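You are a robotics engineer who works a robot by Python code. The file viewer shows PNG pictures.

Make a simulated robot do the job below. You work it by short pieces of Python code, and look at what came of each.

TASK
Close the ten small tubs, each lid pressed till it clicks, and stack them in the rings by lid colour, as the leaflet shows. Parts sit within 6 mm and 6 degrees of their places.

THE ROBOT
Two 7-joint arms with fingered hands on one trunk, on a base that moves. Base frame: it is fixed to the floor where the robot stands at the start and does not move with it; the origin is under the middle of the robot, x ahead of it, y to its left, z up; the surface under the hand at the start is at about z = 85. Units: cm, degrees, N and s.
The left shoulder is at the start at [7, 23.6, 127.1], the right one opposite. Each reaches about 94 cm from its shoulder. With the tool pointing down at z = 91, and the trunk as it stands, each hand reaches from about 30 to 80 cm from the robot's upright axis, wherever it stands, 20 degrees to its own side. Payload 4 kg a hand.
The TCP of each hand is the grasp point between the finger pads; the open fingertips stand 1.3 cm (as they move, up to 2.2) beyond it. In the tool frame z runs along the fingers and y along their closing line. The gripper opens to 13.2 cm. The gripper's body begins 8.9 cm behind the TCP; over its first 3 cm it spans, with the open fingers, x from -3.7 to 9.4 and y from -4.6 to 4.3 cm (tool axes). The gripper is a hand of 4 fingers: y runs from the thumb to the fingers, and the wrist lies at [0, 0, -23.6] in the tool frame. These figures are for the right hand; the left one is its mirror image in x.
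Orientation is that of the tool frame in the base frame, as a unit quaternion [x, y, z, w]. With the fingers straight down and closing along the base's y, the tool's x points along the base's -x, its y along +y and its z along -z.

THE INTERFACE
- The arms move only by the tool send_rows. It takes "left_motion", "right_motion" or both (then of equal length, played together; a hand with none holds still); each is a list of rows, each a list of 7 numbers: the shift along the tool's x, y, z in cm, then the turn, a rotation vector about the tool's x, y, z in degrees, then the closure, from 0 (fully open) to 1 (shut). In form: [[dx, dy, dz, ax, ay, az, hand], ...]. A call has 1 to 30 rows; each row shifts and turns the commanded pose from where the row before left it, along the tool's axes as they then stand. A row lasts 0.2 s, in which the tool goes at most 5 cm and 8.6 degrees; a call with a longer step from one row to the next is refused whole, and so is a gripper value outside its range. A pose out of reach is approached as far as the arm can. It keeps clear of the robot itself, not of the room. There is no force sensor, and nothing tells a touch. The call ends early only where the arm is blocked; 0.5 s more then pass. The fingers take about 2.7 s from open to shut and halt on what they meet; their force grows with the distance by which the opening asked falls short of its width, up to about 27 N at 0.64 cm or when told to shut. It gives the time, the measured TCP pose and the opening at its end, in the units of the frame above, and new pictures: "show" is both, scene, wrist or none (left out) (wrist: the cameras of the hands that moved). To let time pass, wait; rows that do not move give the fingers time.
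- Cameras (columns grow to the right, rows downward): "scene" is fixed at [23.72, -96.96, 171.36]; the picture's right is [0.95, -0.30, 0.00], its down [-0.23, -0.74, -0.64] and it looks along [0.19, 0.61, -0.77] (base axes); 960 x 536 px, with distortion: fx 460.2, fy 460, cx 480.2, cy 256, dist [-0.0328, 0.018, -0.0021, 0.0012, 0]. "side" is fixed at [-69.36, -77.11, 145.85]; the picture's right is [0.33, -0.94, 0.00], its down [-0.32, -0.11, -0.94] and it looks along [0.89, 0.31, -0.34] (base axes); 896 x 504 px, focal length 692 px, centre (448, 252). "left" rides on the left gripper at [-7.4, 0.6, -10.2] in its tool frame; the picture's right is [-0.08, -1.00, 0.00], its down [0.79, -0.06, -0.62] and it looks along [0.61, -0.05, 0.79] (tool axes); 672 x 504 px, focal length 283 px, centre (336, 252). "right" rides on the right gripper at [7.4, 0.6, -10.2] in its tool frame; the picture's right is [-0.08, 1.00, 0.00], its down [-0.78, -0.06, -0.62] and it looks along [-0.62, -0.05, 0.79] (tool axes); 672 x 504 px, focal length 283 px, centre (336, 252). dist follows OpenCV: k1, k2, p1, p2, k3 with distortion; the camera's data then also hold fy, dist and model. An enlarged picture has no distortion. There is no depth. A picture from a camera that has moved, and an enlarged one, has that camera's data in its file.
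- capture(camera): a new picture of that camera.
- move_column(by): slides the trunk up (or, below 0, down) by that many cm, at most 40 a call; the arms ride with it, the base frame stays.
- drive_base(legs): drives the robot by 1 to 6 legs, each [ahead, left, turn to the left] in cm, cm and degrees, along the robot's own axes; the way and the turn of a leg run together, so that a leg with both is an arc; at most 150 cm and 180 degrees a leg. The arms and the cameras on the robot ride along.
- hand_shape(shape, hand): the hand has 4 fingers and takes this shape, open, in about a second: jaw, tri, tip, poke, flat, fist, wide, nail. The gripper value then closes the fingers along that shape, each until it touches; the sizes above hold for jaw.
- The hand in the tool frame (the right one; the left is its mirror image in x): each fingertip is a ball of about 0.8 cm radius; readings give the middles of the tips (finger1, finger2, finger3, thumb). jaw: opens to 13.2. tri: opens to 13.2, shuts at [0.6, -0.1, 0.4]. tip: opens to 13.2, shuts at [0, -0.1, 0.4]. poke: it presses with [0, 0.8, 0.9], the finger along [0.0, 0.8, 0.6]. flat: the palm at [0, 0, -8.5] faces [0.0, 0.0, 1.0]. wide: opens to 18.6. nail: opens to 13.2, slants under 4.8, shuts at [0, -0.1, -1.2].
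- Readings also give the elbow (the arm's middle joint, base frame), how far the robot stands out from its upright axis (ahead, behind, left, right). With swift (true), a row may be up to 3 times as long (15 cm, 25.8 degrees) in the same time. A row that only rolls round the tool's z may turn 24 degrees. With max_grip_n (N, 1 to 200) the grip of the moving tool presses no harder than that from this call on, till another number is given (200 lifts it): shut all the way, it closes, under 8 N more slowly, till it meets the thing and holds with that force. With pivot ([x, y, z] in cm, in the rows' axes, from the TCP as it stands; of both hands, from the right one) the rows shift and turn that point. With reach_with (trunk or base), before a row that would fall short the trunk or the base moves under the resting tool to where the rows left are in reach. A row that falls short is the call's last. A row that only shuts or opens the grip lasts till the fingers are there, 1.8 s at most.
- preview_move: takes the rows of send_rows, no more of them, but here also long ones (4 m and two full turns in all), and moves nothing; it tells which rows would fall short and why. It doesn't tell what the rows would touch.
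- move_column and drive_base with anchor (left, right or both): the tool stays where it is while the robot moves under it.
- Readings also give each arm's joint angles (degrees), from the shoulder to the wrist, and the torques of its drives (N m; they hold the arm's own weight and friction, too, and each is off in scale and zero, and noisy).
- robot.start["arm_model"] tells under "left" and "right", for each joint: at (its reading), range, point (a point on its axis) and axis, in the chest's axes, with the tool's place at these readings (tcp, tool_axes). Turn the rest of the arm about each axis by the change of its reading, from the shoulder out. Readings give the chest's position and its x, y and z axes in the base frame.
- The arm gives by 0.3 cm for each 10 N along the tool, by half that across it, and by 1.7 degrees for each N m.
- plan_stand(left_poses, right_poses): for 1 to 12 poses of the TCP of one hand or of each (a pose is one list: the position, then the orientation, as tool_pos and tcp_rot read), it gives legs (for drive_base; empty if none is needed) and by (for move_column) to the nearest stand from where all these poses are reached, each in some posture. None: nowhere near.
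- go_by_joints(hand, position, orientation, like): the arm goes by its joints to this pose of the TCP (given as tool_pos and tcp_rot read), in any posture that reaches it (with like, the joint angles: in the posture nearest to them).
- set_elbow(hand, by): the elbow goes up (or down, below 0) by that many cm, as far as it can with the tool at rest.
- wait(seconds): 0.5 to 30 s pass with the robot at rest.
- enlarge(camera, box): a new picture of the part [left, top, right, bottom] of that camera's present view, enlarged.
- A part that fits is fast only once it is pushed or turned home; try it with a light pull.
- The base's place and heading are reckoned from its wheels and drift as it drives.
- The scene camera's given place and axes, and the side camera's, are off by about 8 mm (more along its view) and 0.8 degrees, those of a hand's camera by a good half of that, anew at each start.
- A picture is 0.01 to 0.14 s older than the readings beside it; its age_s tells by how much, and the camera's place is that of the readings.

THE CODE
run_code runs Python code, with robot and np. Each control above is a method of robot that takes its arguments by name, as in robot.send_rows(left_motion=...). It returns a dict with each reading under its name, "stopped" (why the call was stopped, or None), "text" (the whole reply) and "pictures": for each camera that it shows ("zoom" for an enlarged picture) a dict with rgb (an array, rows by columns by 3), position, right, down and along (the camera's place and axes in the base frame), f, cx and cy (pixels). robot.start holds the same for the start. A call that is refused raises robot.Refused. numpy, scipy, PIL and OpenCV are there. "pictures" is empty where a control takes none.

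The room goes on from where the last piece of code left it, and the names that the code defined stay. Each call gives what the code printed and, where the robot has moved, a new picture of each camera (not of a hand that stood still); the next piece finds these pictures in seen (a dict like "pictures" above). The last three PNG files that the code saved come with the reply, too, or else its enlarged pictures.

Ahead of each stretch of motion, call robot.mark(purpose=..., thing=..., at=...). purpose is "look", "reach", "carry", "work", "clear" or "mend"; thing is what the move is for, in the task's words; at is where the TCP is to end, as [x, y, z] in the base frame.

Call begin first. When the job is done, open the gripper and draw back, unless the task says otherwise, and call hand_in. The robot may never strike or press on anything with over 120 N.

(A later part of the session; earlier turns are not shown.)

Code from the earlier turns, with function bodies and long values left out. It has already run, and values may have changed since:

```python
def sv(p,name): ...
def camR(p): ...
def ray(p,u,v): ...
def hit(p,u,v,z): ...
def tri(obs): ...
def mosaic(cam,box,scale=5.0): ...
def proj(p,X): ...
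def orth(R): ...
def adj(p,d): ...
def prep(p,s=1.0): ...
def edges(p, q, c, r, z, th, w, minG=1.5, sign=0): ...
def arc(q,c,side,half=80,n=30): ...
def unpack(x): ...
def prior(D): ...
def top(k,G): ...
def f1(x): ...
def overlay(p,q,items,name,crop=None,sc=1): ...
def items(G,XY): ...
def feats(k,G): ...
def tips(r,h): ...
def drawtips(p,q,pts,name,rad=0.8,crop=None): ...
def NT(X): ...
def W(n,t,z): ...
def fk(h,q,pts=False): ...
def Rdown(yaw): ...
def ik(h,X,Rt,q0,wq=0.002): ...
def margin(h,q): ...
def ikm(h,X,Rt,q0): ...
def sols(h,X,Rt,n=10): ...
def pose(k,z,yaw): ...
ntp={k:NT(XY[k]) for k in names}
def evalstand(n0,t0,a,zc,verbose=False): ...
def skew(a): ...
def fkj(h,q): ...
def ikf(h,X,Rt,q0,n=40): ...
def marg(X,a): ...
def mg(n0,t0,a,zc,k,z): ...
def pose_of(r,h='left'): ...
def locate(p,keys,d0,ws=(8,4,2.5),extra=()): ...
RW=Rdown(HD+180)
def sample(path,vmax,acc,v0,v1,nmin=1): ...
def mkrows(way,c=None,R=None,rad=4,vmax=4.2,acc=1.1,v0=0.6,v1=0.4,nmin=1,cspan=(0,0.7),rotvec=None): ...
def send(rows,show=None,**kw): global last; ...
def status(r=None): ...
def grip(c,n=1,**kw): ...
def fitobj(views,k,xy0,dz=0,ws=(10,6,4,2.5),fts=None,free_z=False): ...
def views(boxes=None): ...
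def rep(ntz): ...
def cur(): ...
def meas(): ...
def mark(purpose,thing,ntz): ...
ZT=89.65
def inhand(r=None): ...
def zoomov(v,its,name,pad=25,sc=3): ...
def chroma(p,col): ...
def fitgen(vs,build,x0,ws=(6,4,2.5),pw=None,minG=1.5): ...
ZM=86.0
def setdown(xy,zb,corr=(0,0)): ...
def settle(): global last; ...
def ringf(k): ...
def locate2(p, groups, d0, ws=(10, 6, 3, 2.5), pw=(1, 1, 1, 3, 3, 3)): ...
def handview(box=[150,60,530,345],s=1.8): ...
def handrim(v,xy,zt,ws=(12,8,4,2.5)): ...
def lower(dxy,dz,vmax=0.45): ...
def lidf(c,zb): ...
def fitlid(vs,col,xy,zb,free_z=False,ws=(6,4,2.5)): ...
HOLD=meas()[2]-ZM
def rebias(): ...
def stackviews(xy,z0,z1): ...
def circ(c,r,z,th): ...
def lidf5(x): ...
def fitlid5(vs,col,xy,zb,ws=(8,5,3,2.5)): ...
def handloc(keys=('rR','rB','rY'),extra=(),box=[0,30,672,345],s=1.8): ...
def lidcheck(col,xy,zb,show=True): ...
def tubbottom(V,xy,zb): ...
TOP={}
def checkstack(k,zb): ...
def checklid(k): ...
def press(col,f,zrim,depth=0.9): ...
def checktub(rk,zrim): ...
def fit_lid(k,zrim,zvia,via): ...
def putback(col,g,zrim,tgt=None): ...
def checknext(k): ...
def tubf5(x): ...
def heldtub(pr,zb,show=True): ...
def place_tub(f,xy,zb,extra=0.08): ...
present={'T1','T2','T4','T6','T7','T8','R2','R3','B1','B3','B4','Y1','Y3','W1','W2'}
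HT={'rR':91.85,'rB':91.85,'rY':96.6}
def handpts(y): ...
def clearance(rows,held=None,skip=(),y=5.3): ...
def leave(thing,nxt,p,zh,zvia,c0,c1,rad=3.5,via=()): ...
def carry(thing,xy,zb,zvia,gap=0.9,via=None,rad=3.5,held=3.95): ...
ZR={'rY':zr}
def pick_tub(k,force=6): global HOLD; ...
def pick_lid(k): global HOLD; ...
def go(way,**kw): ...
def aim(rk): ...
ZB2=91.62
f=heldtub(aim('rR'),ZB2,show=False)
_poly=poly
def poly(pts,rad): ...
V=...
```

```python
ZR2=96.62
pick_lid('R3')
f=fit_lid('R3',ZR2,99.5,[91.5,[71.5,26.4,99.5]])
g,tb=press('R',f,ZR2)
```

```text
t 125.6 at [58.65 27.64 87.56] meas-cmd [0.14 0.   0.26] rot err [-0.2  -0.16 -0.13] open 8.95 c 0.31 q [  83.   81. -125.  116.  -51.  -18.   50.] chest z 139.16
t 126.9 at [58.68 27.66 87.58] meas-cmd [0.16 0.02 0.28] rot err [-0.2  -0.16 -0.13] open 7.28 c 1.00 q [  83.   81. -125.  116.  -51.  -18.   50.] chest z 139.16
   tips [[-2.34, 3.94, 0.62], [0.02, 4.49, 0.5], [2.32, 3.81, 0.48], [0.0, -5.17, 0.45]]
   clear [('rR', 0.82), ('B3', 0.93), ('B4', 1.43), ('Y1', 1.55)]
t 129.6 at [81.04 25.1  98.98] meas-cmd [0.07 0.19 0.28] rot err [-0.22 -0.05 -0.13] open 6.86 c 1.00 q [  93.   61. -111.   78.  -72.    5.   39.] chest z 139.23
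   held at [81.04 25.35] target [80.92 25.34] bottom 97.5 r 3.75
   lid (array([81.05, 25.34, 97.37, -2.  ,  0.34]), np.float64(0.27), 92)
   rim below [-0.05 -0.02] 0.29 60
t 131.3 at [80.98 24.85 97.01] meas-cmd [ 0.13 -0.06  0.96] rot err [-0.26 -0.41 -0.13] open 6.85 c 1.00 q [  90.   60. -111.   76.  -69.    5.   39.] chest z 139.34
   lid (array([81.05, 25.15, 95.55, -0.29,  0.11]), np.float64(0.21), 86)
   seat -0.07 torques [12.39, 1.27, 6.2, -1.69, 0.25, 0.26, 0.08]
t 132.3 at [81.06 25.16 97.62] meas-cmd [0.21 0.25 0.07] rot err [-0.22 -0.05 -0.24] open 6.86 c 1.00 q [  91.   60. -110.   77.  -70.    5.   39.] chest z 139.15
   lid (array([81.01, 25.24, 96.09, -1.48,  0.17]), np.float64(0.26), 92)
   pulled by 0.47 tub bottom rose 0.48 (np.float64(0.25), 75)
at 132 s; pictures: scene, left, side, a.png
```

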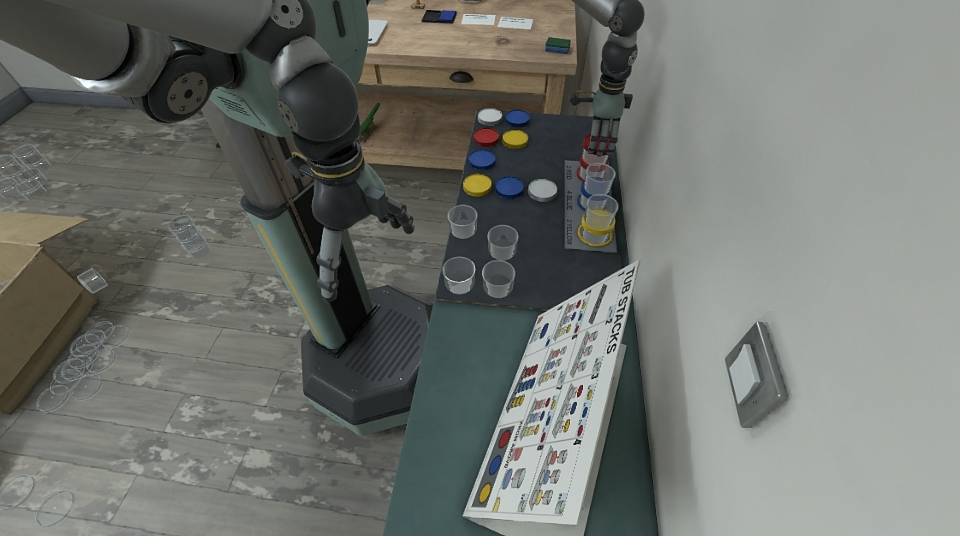

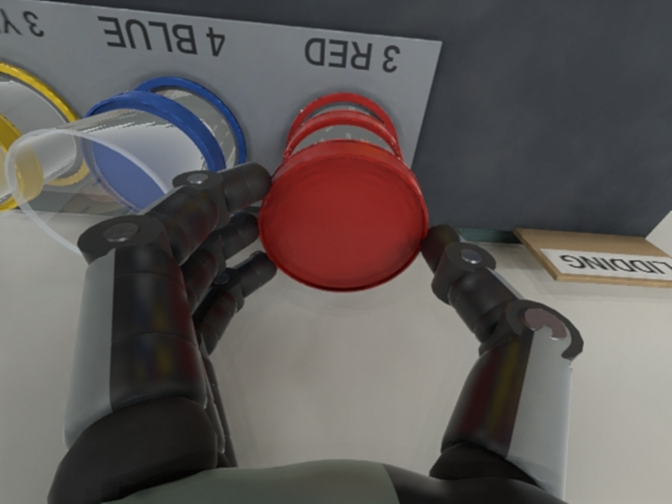

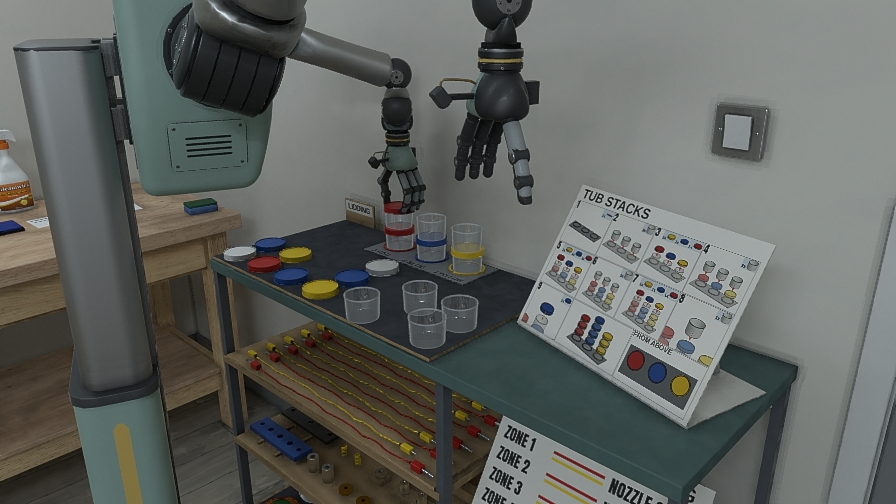

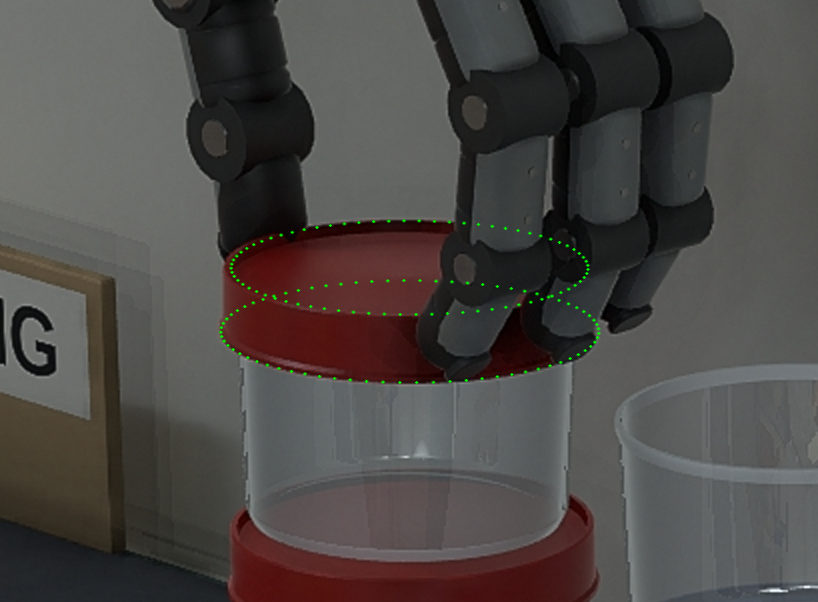

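```python
putback('R',g,ZR2,aim('rR')); HT['rR']=97.05
leave('red lid','blue lid',ntp['B1']+[0,-0.12],90.0,100.6,0.31,0.31,rad=3,via=[[74,33,100],[*(ntp['B1']+[0,-0.12]),93.5]])
checkstack('rR',ZR2-1); checktub('rB',ZR2)
assert checklid('B1')
pick_lid('B1')
f=fit_lid('B1',ZR2,99.6,[91.5,[71.0,24.0,99.8]])
g,tb=press('B',f,ZR2)
```

```text
t 133.3 at [81.14 25.08 97.24] meas-cmd [0.15 0.09 0.26] rot err [-0.22 -0.05 -0.24] open 6.86 c 1.00 q [  90.   60. -110.   76.  -70.    5.   39.] chest z 139.16
   clear [('rR', 0.5), ('rB', 0.82), ('Y1', 1.58), ('B1', 1.68)]
t 134.9 at [81.05 25.07 97.21] meas-cmd [0.06 0.07 0.23] rot err [-0.09 -0.14 -0.24] open 9.15 c 0.31 q [  90.   60. -110.   76.  -70.    5.   39.] chest z 139.15
   tips [[-2.19, 5.26, 0.5], [0.0, 5.38, 0.63], [2.3, 5.3, 0.48], [0.03, -5.6, 0.33]]
t 137.8 at [58.75 50.01 89.85] meas-cmd [0.21 0.27 0.1 ] rot err [-0.11 -0.02 -0.24] open 9.18 c 0.31 q [  90.  104. -125.   96.  -55.   -3.   13.] chest z 139.41
   stack rR (array([81.1 , 25.35, 95.63,  0.02, -0.17]), np.float64(0.25), 149) off ring [-0.03  0.02]
   open tub rB [81.14 13.95] off ring [0.03 0.14] rim z 96.62 expected 96.62 0.25
   lid B1 fixed [-0.01 -0.02] (np.float64(0.25), 109) hand [ 0.06 -0.01] (np.float64(0.51), 43)
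t 138.9 at [58.57 49.91 87.38] meas-cmd [0.13 0.31 0.12] rot err [-0.09 -0.14 -0.13] open 9.18 c 0.31 q [  89.  101. -129.   94.  -49.   -2.   14.] chest z 139.41
t 140.4 at [58.58 49.89 87.4 ] meas-cmd [0.14 0.29 0.14] rot err [-0.09 -0.14 -0.24] open 7.13 c 1.00 q [  89.  101. -129.   94.  -49.   -2.   14.] chest z 139.41
   tips [[-2.28, 3.78, 0.48], [0.05, 4.59, 0.66], [2.33, 3.96, 0.54], [0.01, -5.03, 0.25]]
   clear [('rB', 0.78), ('W1', 0.83), ('Y1', 1.41), ('rR', 2.3)]
t 144.1 at [81.02 13.75 98.85] meas-cmd [0.15 0.13 0.33] rot err [-0.11 -0.02 -0.24] open 6.84 c 1.00 q [  94.   48. -112.   78.  -71.    6.   53.] chest z 138.91
   held at [81.03 13.91] target [81.14 13.95] bottom 97.55 r 3.77
   lid (array([81.13, 13.83, 97.46, -0.01, -0.2 ]), np.float64(0.24), 83)
   rim below [-0.05 -0.04] 0.26 63
t 145.7 at [80.92 13.62 96.81] meas-cmd [ 0.03 -0.12  1.03] rot err [-0.31 -0.18 -0.24] open 6.75 c 1.00 q [  91.   48. -112.   76.  -68.    5.   52.] chest z 138.99
   lid (array([81.11, 13.84, 95.53, -0.3 ,  0.26]), np.float64(0.24), 83)
   seat -0.09 torques [15.15, 0.97, 6.7, -1.32, 0.3, 0.04, 0.09]
t 146.9 at [80.99 13.74 97.51] meas-cmd [0.1  0.   0.23] rot err [-0.2  -0.16 -0.13] open 6.75 c 1.00 q [  92.   48. -112.   78.  -69.    5.   52.] chest z 139.03
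   lid (array([81.07, 13.94, 96.08,  0.15, -0.04]), np.float64(0.25), 83)
   pulled by 0.46 tub bottom rose 0.44 (np.float64(0.23), 73)
at 147 s; pictures: scene, left, side, a.png
```

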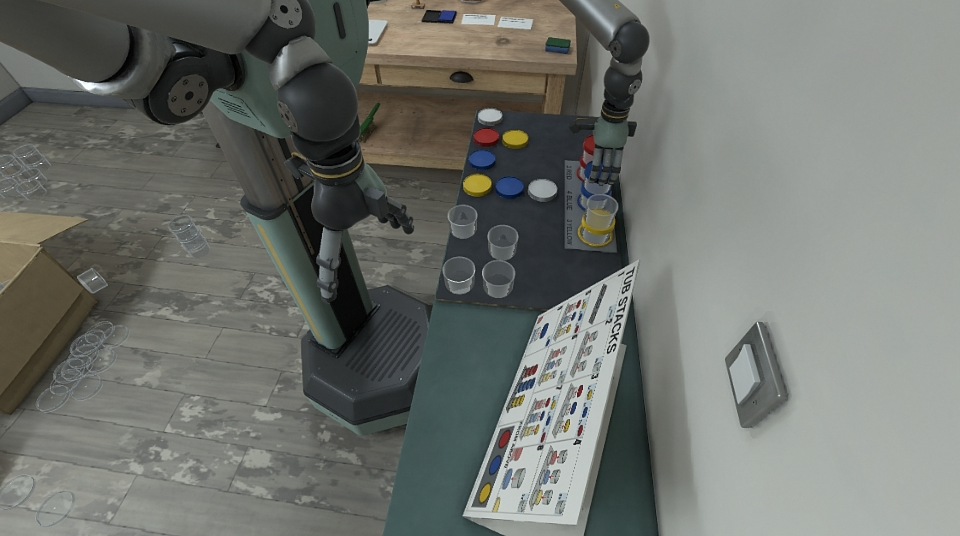

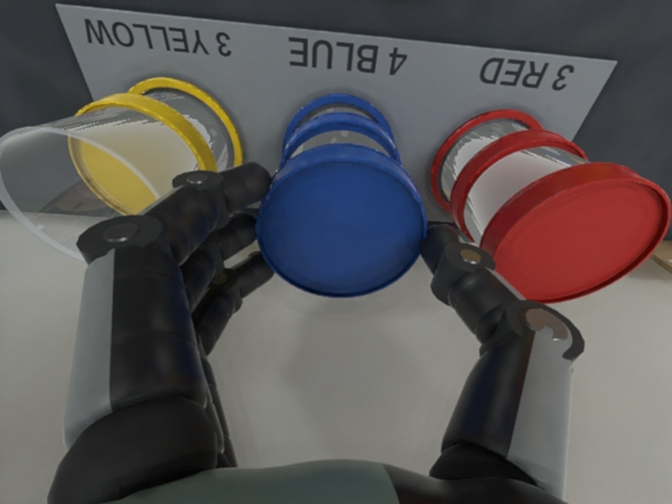

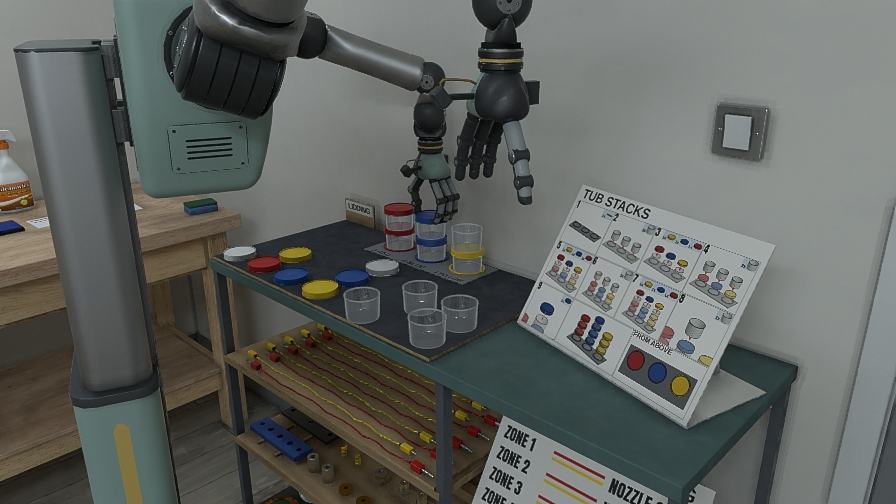

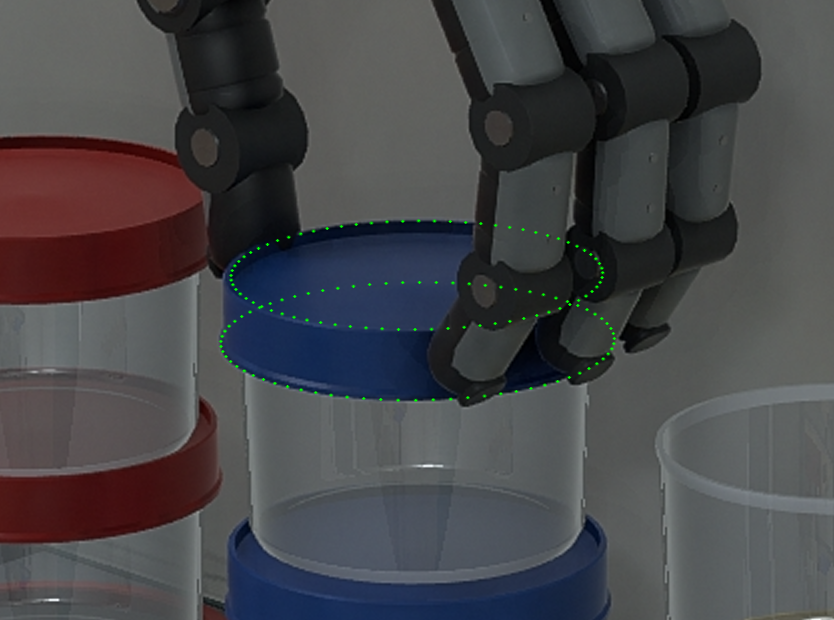

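```python
putback('B',g,ZR2,aim('rB')); HT['rB']=97.05
leave('blue lid','yellow lid',ntp['Y1']+[0,-0.12],90.0,100.6,0.31,0.31,rad=3,via=[[70,24,99.6],[*(ntp['Y1']+[0,-0.12]),93.5]])
checkstack('rB',ZR2-1); checktub('rY',ZR2)
assert checklid('Y1')
pick_lid('Y1')
f=fit_lid('Y1',ZR2,99.6,[91.5,[71.0,15.0,99.8]])
g,tb=press('Y',f,ZR2)
```

```text
t 147.6 at [80.85 13.81 97.03] meas-cmd [-0.03  0.11  0.31] rot err [-0.2  -0.16 -0.24] open 6.75 c 1.00 q [  91.   48. -112.   78.  -69.    5.   52.] chest z 139.03
   clear [('rB', 0.57), ('rR', 0.89), ('rY', 1.03), ('Y1', 1.68)]
t 149.2 at [80.89 13.79 97.03] meas-cmd [0.01 0.09 0.31] rot err [-0.2  -0.16 -0.24] open 9.22 c 0.31 q [  91.   48. -112.   77.  -69.    5.   52.] chest z 139.03
   tips [[-2.31, 5.32, 0.63], [0.01, 5.37, 0.56], [2.3, 5.37, 0.51], [0.06, -5.58, 0.39]]
t 152.6 at [58.6  38.84 89.91] meas-cmd [0.07 0.17 0.16] rot err [-0.2  -0.16 -0.24] open 9.22 c 0.31 q [  87.   98. -123.  110.  -56.  -11.   31.] chest z 139.13
   stack rB (array([80.99, 13.98, 95.64,  0.08, -0.06]), np.float64(0.25), 145) off ring [-0.12  0.17]
   open tub rY [80.99  2.3 ] off ring [-0.11  0.  ] rim z 96.61 expected 96.62 0.2
   lid Y1 fixed [-0.01  0.  ] (np.float64(0.5), 108) hand [-0.06  0.01] (np.float64(0.46), 73)
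t 153.6 at [58.6  38.66 87.4 ] meas-cmd [0.07 0.05 0.19] rot err [-0.2  -0.16 -0.24] open 9.22 c 0.31 q [  85.   94. -126.  108.  -50.  -11.   31.] chest z 139.13
t 154.9 at [58.64 38.69 87.37] meas-cmd [0.1  0.08 0.16] rot err [-0.2  -0.16 -0.24] open 7.31 c 1.00 q [  84.   94. -126.  108.  -49.  -11.   31.] chest z 139.13
   tips [[-2.32, 4.09, 0.55], [0.0, 4.61, 0.48], [2.32, 4.04, 0.49], [-0.04, -5.06, 0.42]]
   clear [('rY', 0.79), ('R2', 0.93), ('rB', 2.38), ('B3', 4.16)]
t 158.7 at [80.97  2.15 98.92] meas-cmd [0.02 0.13 0.43] rot err [-0.2  -0.16 -0.24] open 6.91 c 1.00 q [  92.   33. -112.   70.  -71.    8.   61.] chest z 139.22
   held at [80.86  2.38] target [80.99  2.3 ] bottom 97.65 r 3.77
   lid (array([81.02,  2.35, 97.59, -0.11,  0.08]), np.float64(0.27), 82)
   rim below [-0.07 -0.03] 0.24 59
t 160.4 at [81.05  1.97 96.75] meas-cmd [0.12 0.01 1.13] rot err [-0.26 -0.41 -0.24] open 6.86 c 1.00 q [  89.   32. -112.   68.  -69.    8.   60.] chest z 139.36
   lid (array([81.07,  2.16, 95.55,  0.08,  0.05]), np.float64(0.25), 75)
   seat -0.07 torques [19.15, 1.67, 5.76, -1.45, 0.16, 0.38, 0.12]
t 161.6 at [81.04  1.99 97.46] meas-cmd [0.11 0.03 0.34] rot err [-0.34 -0.07 -0.24] open 6.86 c 1.00 q [  90.   32. -111.   69.  -70.    7.   60.] chest z 139.35
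   lid (array([81.  ,  2.22, 96.16, -0.03,  0.25]), np.float64(0.28), 82)
   pulled by 0.54 tub bottom rose 0.54 (np.float64(0.25), 74)
at 162 s; pictures: scene, left, side, a.png
```

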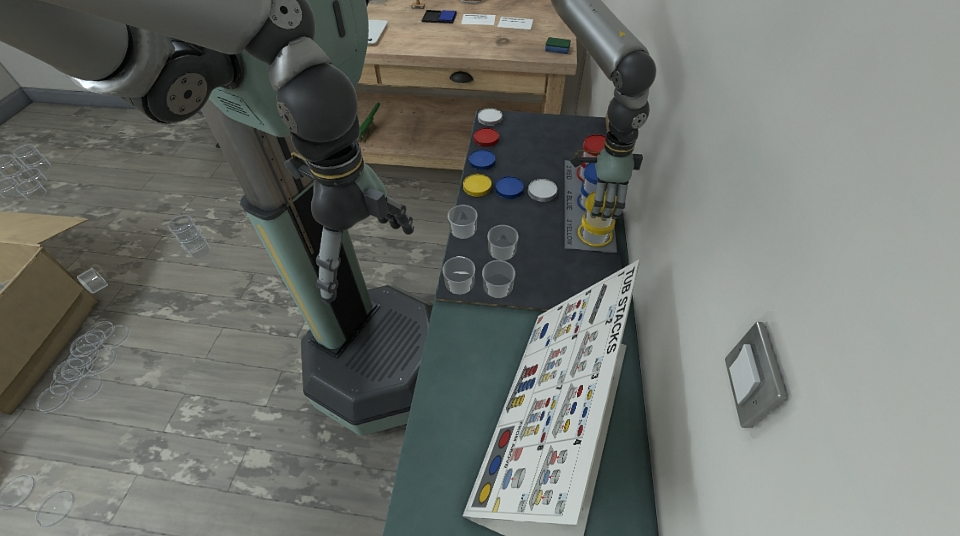

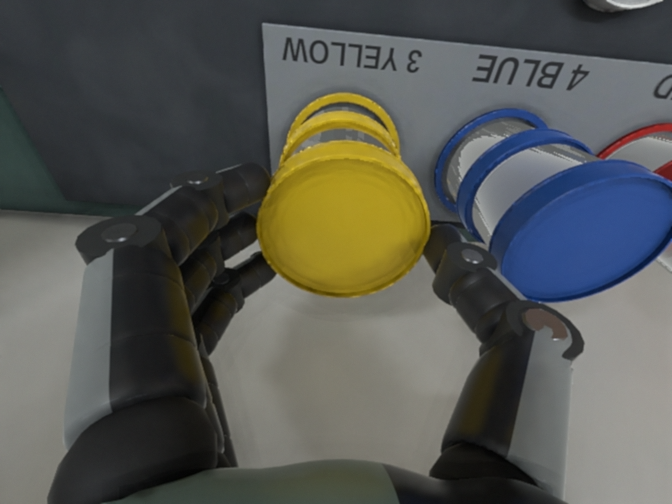

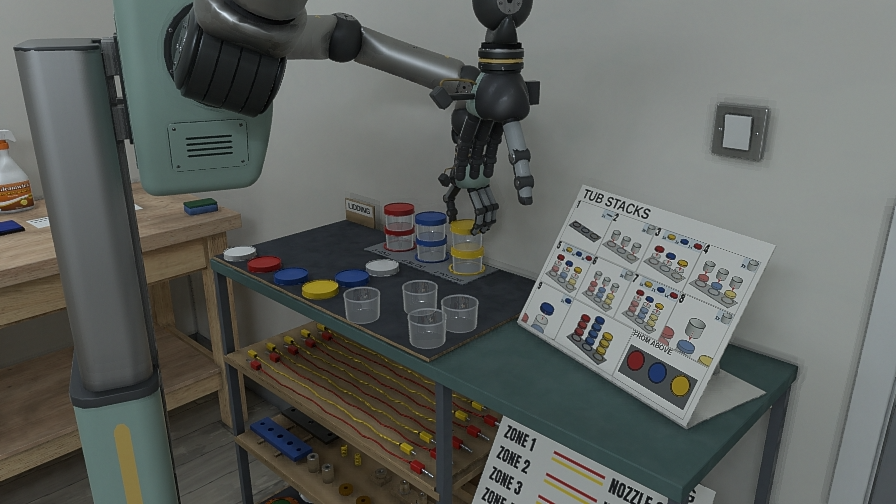

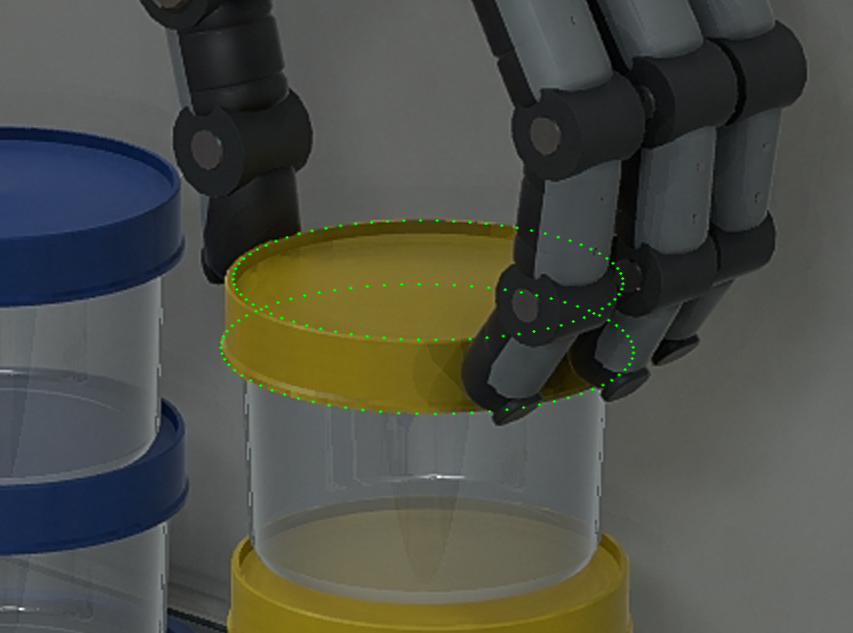

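```python
putback('Y',g,ZR2,aim('rY')); HT['rY']=97.05
BIAS=np.array([0.07,0.1,0.25])
leave('yellow lid','tub',ntp['T4']+[0,-0.05],93.8,100.6,0.31,0.35,rad=3,via=[[71,-1.2,99.6],[*(ntp['T4']+[0,-0.05]),96.5]])
checkstack('rY',ZR2-1)
assert checknext('T4')
pick_tub('T4')
ZB3=96.79
carry('tub',aim('rY'),ZB3,99.5,gap=1.15,via=[92.8,[71.5,-0.8,99.3]],rad=3.5,held=3.65)
f=heldtub(meas()[:2]+inhand()[0],meas()[2]-HOLD-0.1)
```

```text
t 162.4 at [81.14  2.08 96.93] meas-cmd [0.1  0.1  0.45] rot err [-0.34 -0.07 -0.24] open 6.86 c 1.00 q [  90.   32. -112.   68.  -69.    7.   60.] chest z 139.36
   clear [('rY', 0.53), ('rB', 1.08), ('T7', 1.93), ('T4', 1.98)]
t 164.0 at [81.08  2.01 96.82] meas-cmd [0.04 0.03 0.34] rot err [-0.34 -0.07 -0.24] open 9.09 c 0.31 q [  89.   32. -112.   68.  -69.    7.   60.] chest z 139.36
   tips [[-2.3, 5.28, 0.5], [-0.04, 5.31, 0.49], [2.26, 5.27, 0.54], [-0.04, -5.55, 0.26]]
t 167.1 at [58.42 -5.28 93.91] meas-cmd [-0.07  0.02  0.36] rot err [-0.34 -0.07 -0.24] open 8.45 c 0.35 q [  86.   29. -112.  108.  -68.  -10.  100.] chest z 139.12
   stack rY (array([81.07,  2.19, 95.64,  0.1 ,  0.04]), np.float64(0.26), 136) off ring [-0.04 -0.11]
   tub T4 fixed [0.   0.01] 0.26 hand [0.16 0.09] (np.float64(3.72), np.float64(0.24))
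t 168.4 at [58.65 -5.09 89.75] meas-cmd [0.08 0.14 0.35] rot err [-0.22 -0.05 -0.24] open 8.45 c 0.35 q [  82.   28. -114.  104.  -64.  -13.   96.] chest z 139.47
t 169.9 at [58.64 -5.14 89.7 ] meas-cmd [0.06 0.09 0.3 ] rot err [-0.34 -0.07 -0.24] open 6.58 c 1.00 q [  82.   28. -114.  104.  -64.  -13.   96.] chest z 139.47
   tips [[-2.33, 3.42, 0.49], [-0.06, 4.13, 0.56], [2.3, 3.48, 0.41], [0.01, -4.74, 0.42]]
   clear [('rY', 0.89), ('T7', 1.61), ('rB', 4.07), ('T6', 4.46)]
t 172.7 at [ 80.99   1.98 101.66] meas-cmd [0.01 0.14 0.27] rot err [-0.36  0.04 -0.24] open 6.27 c 1.00 q [  98.   32. -118.   73.  -69.   13.   64.] chest z 139.28
   held at [80.91  2.34] target [81.09  2.25] bottom 97.96 r 3.44
   held tub [81.05  2.29 97.91 -0.01  0.29] 0.26 115 pred [80.91  2.34] 97.86
at 173 s; pictures: scene, left, side, a.png, b.png
```

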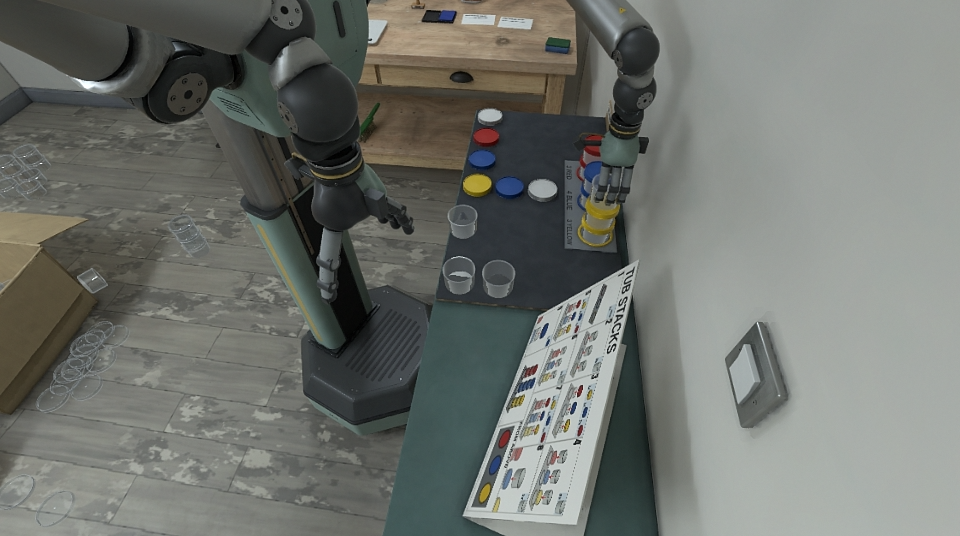

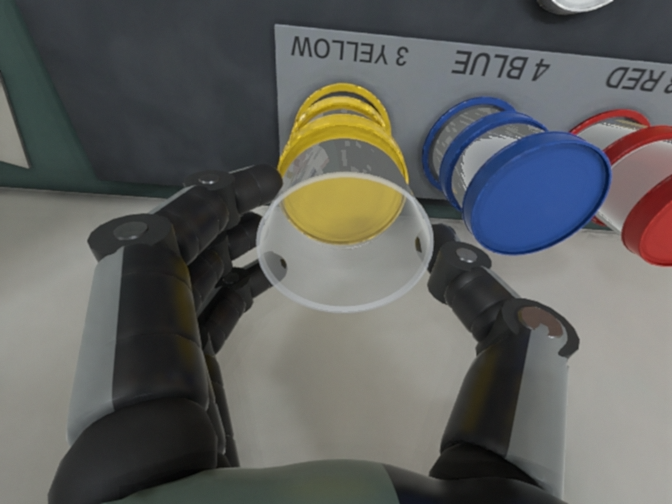

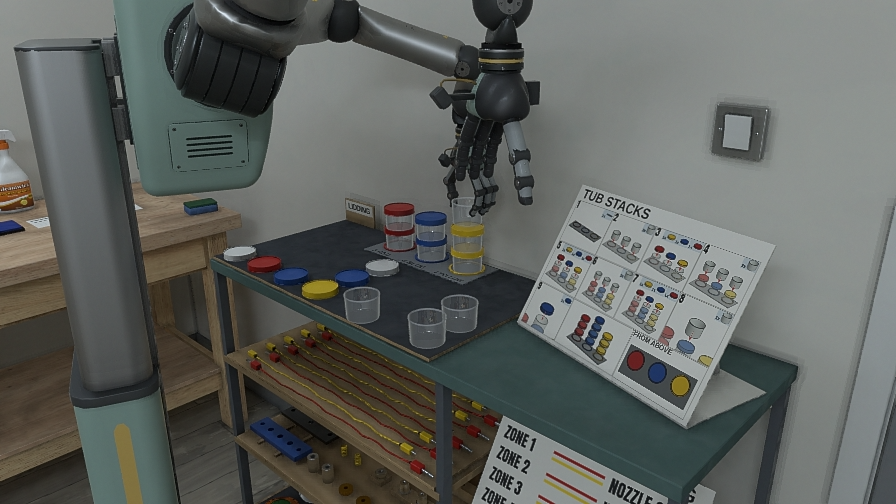

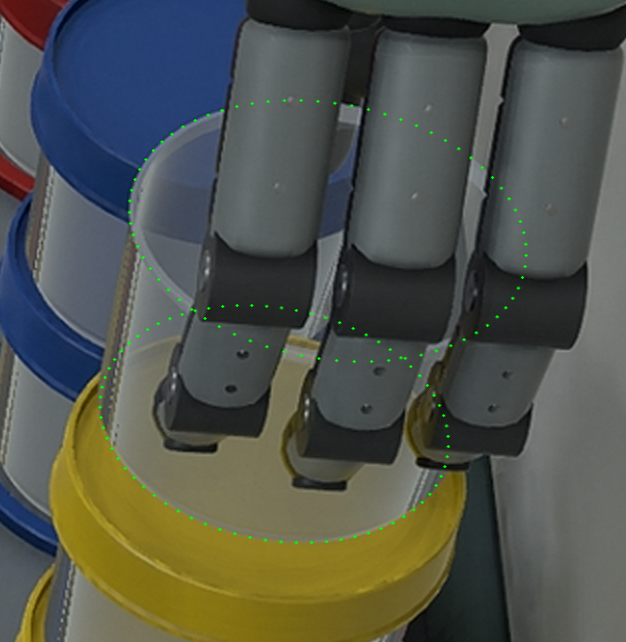

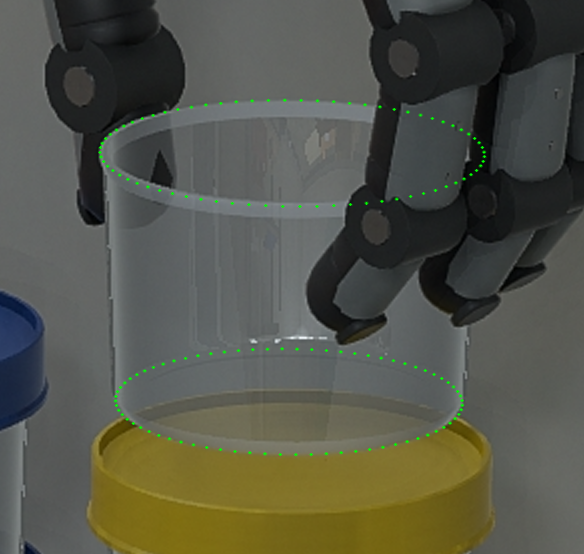

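```python
def pick_tub(k,force=6):
    global HOLD
    p=ntp[k]+[0.08,-0.05]+0.7*(cur()-meas())[:2]; mark('reach','tub',[*p,ZT])
    go([[*p,ZT]],vmax=1.6,c=0.35,cspan=(0,0.3)); grip(1.0,max_grip_n=force); HOLD=meas()[2]-ZM; present.discard(k)
    o,rr=inhand(); assert 3.2<rr<3.8 and np.linalg.norm(o)<0.7,(o,rr)
place_tub(f,aim('rY'),ZB3); HT['rY']=101.8
f=heldtub(aim('rY'),ZB3,show=False); assert abs(f[2]-ZB3)<0.2 and np.abs(f[3:]).max()<2
p=ntp['T7']+[0.05,-0.05]
leave('tub','tub',p,93.8,106.0,0.35,0.35,rad=3,via=[[72,-5.2,105],[*p,98]])
checktub('rY',ZB3+5)
assert checknext('T7')
pick_tub('T7')
carry('tub',aim('rB'),ZB3,99.5,gap=1.15,via=[92.5,[70.5,13.5,99.3]],rad=4.5,held=3.65)
f=heldtub(meas()[:2]+inhand()[0],meas()[2]-HOLD-0.1)
```

```text
t 173.8 at [ 81.09   1.99 100.48] meas-cmd [0.07 0.2  0.29] rot err [-0.34 -0.07 -0.24] open 6.27 c 1.00 q [  97.   32. -118.   72.  -68.   13.   64.] chest z 139.28
   held tub [81.14  2.31 96.75  0.19  1.18] 0.3 113 pred [81.09  2.25] 96.79
   clear [('rY', 0.08), ('T7', 1.82), ('rB', 2.91), ('T6', 4.32)]
t 175.4 at [ 81.08   1.99 100.49] meas-cmd [0.05 0.2  0.3 ] rot err [-0.34 -0.07 -0.24] open 8.7 c 0.35 q [  97.   32. -118.   72.  -68.   13.   64.] chest z 139.27
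   tips [[-2.3, 5.13, 0.6], [0.0, 5.05, 0.69], [2.39, 5.09, 0.49], [-0.02, -5.43, 0.37]]
t 178.4 at [ 58.51 -16.23  93.86] meas-cmd [-0.01  0.08  0.31] rot err [-0.22 -0.05 -0.24] open 8.69 c 0.35 q [  88.   11. -112.   92.  -67.   -3.  102.] chest z 139.13
   open tub rY [81.12  2.2 ] off ring [ 0.01 -0.1 ] rim z 101.82 expected 101.79 0.22
   tub T7 fixed [0.   0.01] 0.25 hand [-0.   -0.03] (np.float64(3.66), np.float64(0.24))
t 179.4 at [ 58.5  -16.15  89.71] meas-cmd [-0.11  0.15  0.31] rot err [-0.22 -0.05 -0.13] open 8.69 c 0.35 q [  84.    9. -115.   87.  -63.   -5.  100.] chest z 139.39
t 181.1 at [ 58.48 -16.16  89.75] meas-cmd [-0.13  0.14  0.35] rot err [-0.22 -0.05 -0.24] open 6.27 c 1.00 q [  84.    9. -115.   87.  -63.   -5.  100.] chest z 139.39
   tips [[-2.24, 3.2, 0.59], [0.02, 3.96, 0.42], [2.3, 3.24, 0.58], [0.0, -4.61, 0.41]]
   clear [('rB', 0.89), ('T6', 1.66), ('rY', 1.87), ('rR', 3.96)]
t 185.4 at [ 80.93  13.53 101.55] meas-cmd [0.01 0.06 0.11] rot err [ 0.25 -0.06 -0.24] open 5.99 c 1.00 q [ 100.   48. -119.   81.  -69.   10.   55.] chest z 139.5
   held at [80.88 13.92] target [81.05 13.91] bottom 97.8 r 3.37
   held tub [80.87 13.98 97.82 -3.36  1.32] 0.23 116 pred [80.88 13.92] 97.7
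at 185 s; pictures: scene, left, side, a.png, b.png
```

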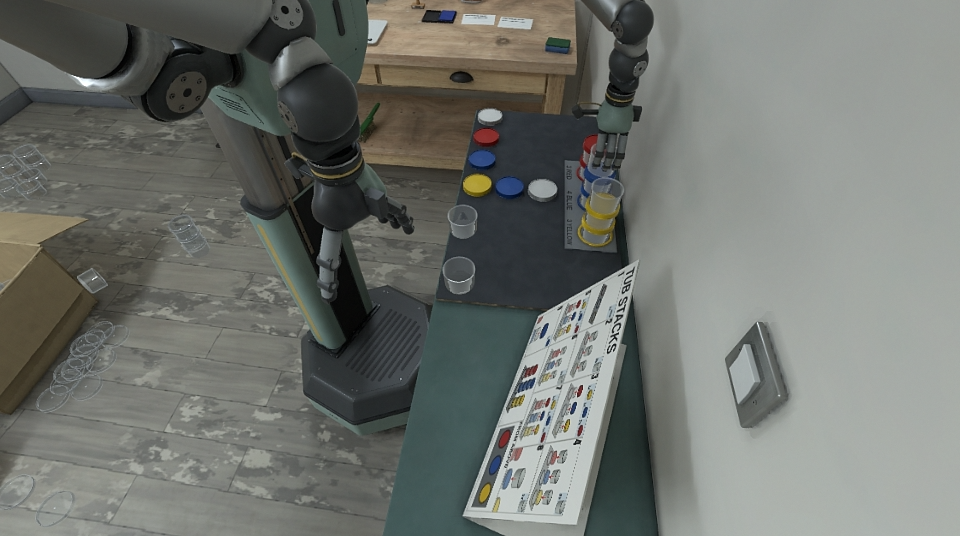

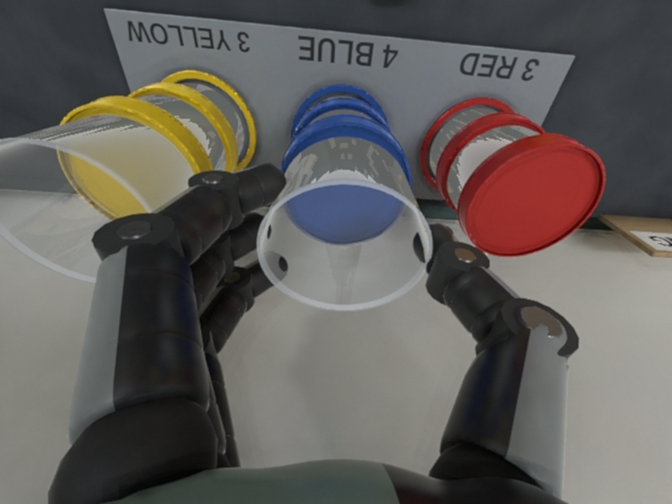

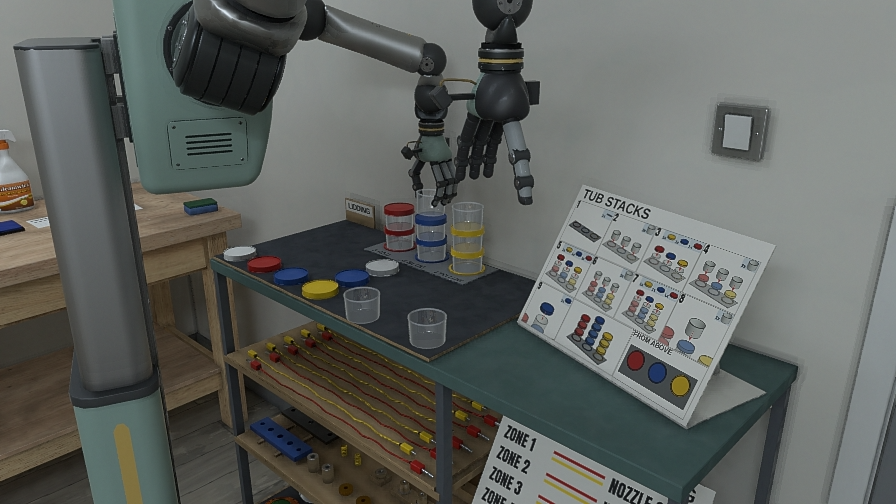

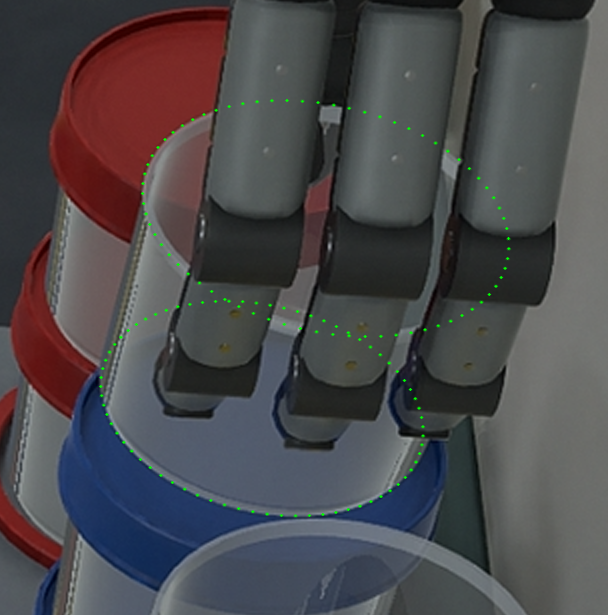

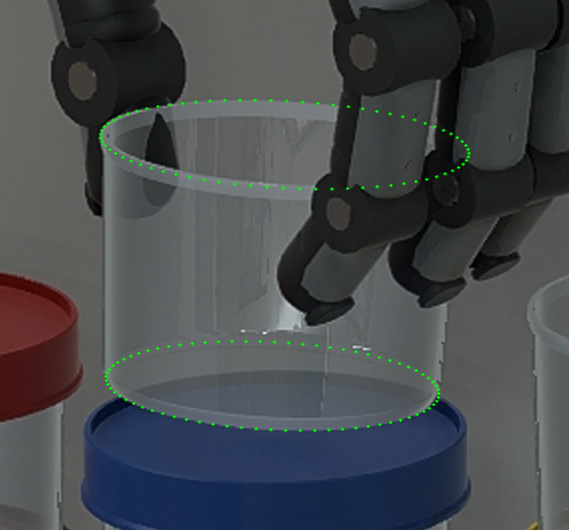

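```python
place_tub(f,aim('rB')+[0.08,0],ZB3); HT['rB']=101.8
f=heldtub(aim('rB'),ZB3,show=False); assert abs(f[2]-ZB3)<0.2 and np.abs(f[3:]).max()<2
p=ntp['T1']+[0.08,-0.05]
leave('tub','tub',p,93.8,106.0,0.35,0.35,rad=3,via=[[70,10.5,105],[*p,97]])
checktub('rB',ZB3+5)
assert checknext('T1')
pick_tub('T1')
carry('tub',aim('rR'),ZB3,99.5,gap=1.15,via=[91.0,[70.5,24.8,99.3]],rad=4.5,held=3.65)
f=heldtub(meas()[:2]+inhand()[0],meas()[2]-HOLD-0.1)
```

```text
t 186.9 at [ 81.08  13.62 100.6 ] meas-cmd [0.13 0.13 0.27] rot err [-1.14 -3.41 -0.24] open 5.99 c 1.00 q [  99.   50. -119.   85.  -66.    5.   57.] chest z 139.5
   held tub [81.09 14.   96.89  0.02  0.05] 0.25 119 pred [81.05 13.91] 96.79
   clear [('rB', 0.27), ('rY', 0.84), ('T1', 1.83), ('rR', 2.9)]
t 188.6 at [ 81.12  13.58 100.59] meas-cmd [0.17 0.09 0.26] rot err [-1.14 -3.41 -0.24] open 8.57 c 0.35 q [  99.   50. -119.   85.  -66.    6.   57.] chest z 139.5
   tips [[-2.34, 5.11, 0.43], [-0.03, 5.1, 0.53], [2.25, 5.13, 0.51], [0.07, -5.32, 0.46]]
t 191.9 at [48.06  0.72 93.76] meas-cmd [-0.05  0.24  0.21] rot err [-0.34 -0.07 -0.13] open 8.55 c 0.35 q [  88.   31. -120.  130.  -66.  -21.  117.] chest z 139.26
   open tub rB [81.12 13.94] off ring [0.01 0.13] rim z 101.82 expected 101.79 0.27
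   tub T1 fixed [-0.01  0.01] 0.27 hand [0.09 0.15] (np.float64(3.69), np.float64(0.22))
t 193.2 at [48.07  0.49 89.68] meas-cmd [-0.13  0.11  0.28] rot err [-0.22 -0.05 -0.13] open 8.55 c 0.35 q [  82.   30. -121.  124.  -63.  -25.  112.] chest z 139.26
t 195.4 at [48.16  0.54 89.65] meas-cmd [-0.04  0.16  0.25] rot err [-0.22 -0.05 -0.13] open 6.13 c 1.00 q [  82.   31. -121.  124.  -63.  -25.  111.] chest z 139.26
   tips [[-2.27, 3.11, 0.53], [-0.01, 3.83, 0.48], [2.29, 2.93, 0.54], [0.05, -4.63, 0.34]]
   clear [('rR', 0.89), ('rB', 1.69), ('B4', 6.39), ('Y3', 6.53)]
t 199.7 at [ 81.2   24.94 101.71] meas-cmd [0.04 0.14 0.37] rot err [-0.25  0.06 -0.13] open 6.07 c 1.00 q [ 103.   60. -122.   80.  -70.   10.   42.] chest z 139.37
   held at [81.13 25.38] target [81.11 25.34] bottom 98.06 r 3.38
   held tub [81.38 25.32 97.88  1.43  0.36] 0.28 117 pred [81.13 25.38] 97.96
at 200 s; pictures: scene, left, side, a.png, b.png
```

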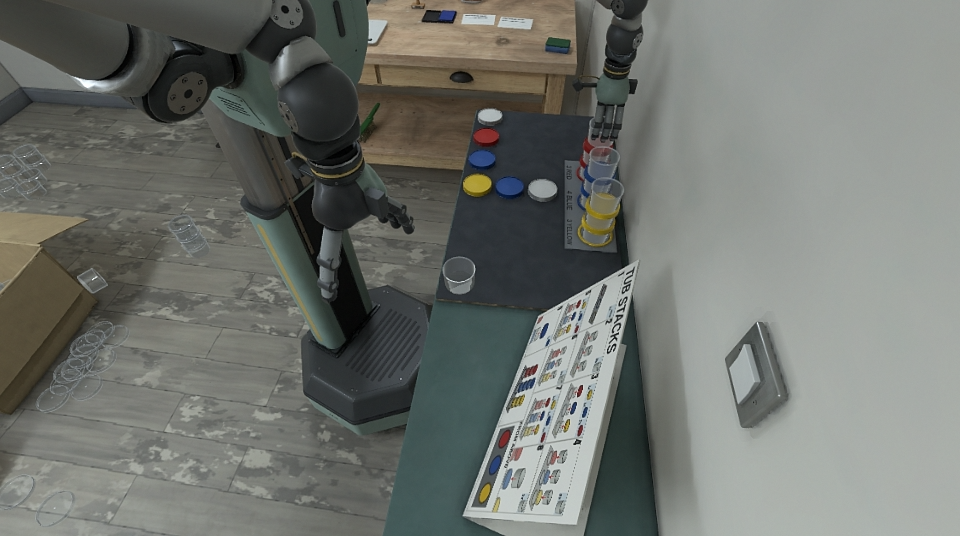

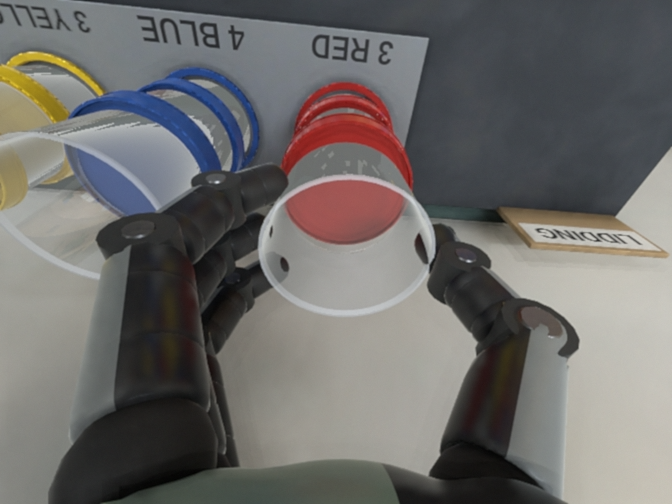

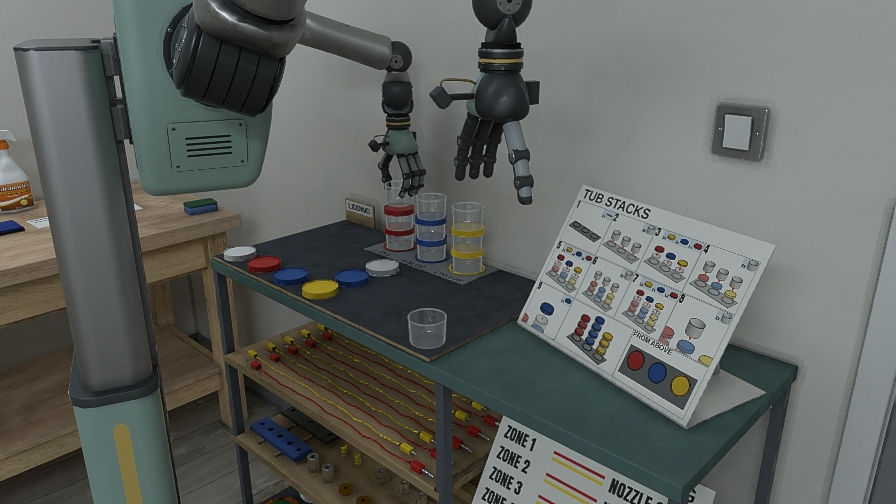

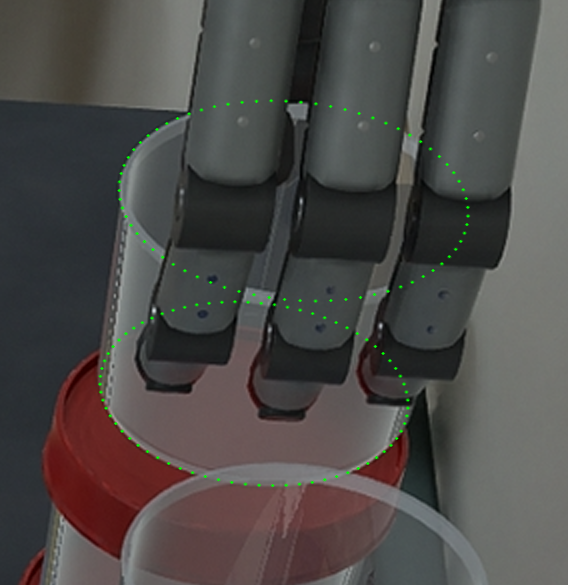

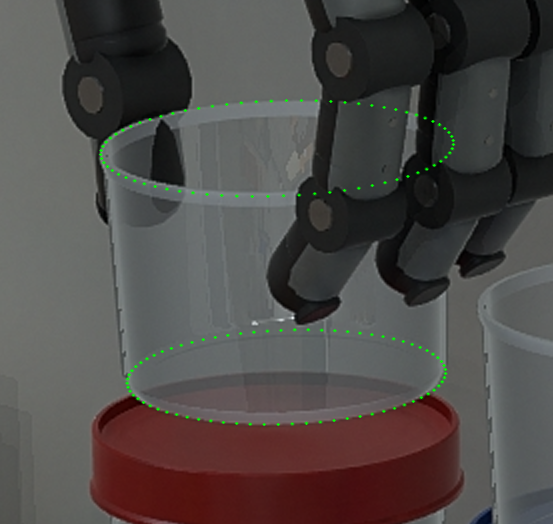

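```python
ZB3=96.82
f[3:]=0
place_tub(f,aim('rR'),ZB3); HT['rR']=101.8
f=heldtub(aim('rR'),ZB3,show=False); assert abs(f[2]-ZB3)<0.2 and np.abs(f[3:]).max()<2.2
def leave(thing,nxt,p,zh,zvia,c0,c1,rad=3.5,via=()):
    a=cur(); way=[[a[0],a[1],zvia]]+list(via)+[[*p,zvia if not via else via[-1][2]],[*p,zh]]
    rows=mkrows(way,rad=rad,R=RW); cl=clearance(rows,y=5.35 if c0<0.33 else 5.1); print('   clear',cl); assert cl[0][1]>-0.05
    t=robot.preview_move(left_motion=rows[:30])['text']; assert t.startswith('every row is in reach'),t
    mark('clear',thing,[a[0],a[1],zvia]); grip(c0); mark('reach',nxt,[*p,zh])
    go(way,rad=rad,c=c1,cspan=(0.3,0.8),R=RW)
p=ntp['R2']+[0,-0.12]
leave('tub','red lid',p,90.0,106.0,0.35,0.31,rad=3,via=[[71,29.8,105],[*p,92.8]])
ZR3=101.82
for rk in ('rY','rB','rR'): checktub(rk,ZR3)
print(checklid('R2'))
```

```text
t 201.1 at [ 80.84  24.78 100.51] meas-cmd [-0.05 -0.03  0.31] rot err [-0.25  0.06 -0.13] open 6.07 c 1.00 q [ 102.   60. -122.   80.  -68.   10.   43.] chest z 139.37
   held tub [81.03 25.15 96.85  0.29 -0.26] 0.39 115 pred [81.11 25.34] 96.82
   clear [('rR', 0.09), ('rB', 0.62), ('R2', 1.54), ('B3', 1.71)]
t 202.8 at [ 80.84  24.77 100.5 ] meas-cmd [-0.05 -0.04  0.3 ] rot err [-0.25  0.06 -0.13] open 8.64 c 0.35 q [ 102.   60. -122.   80.  -68.   10.   43.] chest z 139.37
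   tips [[-2.27, 5.13, 0.58], [-0.02, 5.09, 0.53], [2.26, 5.06, 0.44], [0.03, -5.42, 0.33]]
t 206.3 at [49.62 38.97 90.01] meas-cmd [-0.1   0.25  0.26] rot err [-0.25  0.06 -0.13] open 8.92 c 0.31 q [  90.  111. -129.  122.  -55.  -20.   27.] chest z 139.38
   open tub rY [81.13  2.23] off ring [ 0.02 -0.07] rim z 101.79 expected 101.82 0.22
   open tub rB [81.12 13.94] off ring [0.01 0.13] rim z 101.81 expected 101.82 0.26
   open tub rR [81.   25.17] off ring [-0.12 -0.15] rim z 101.82 expected 101.82 0.27
   lid R2 fixed [-0.01 -0.04] (np.float64(0.25), 116) hand [ 0.08 -0.06] (np.float64(0.27), 72)
True
at 206 s; pictures: scene, left, side, 484_zoom.png, 485_zoom.png, 486_zoom.png
```

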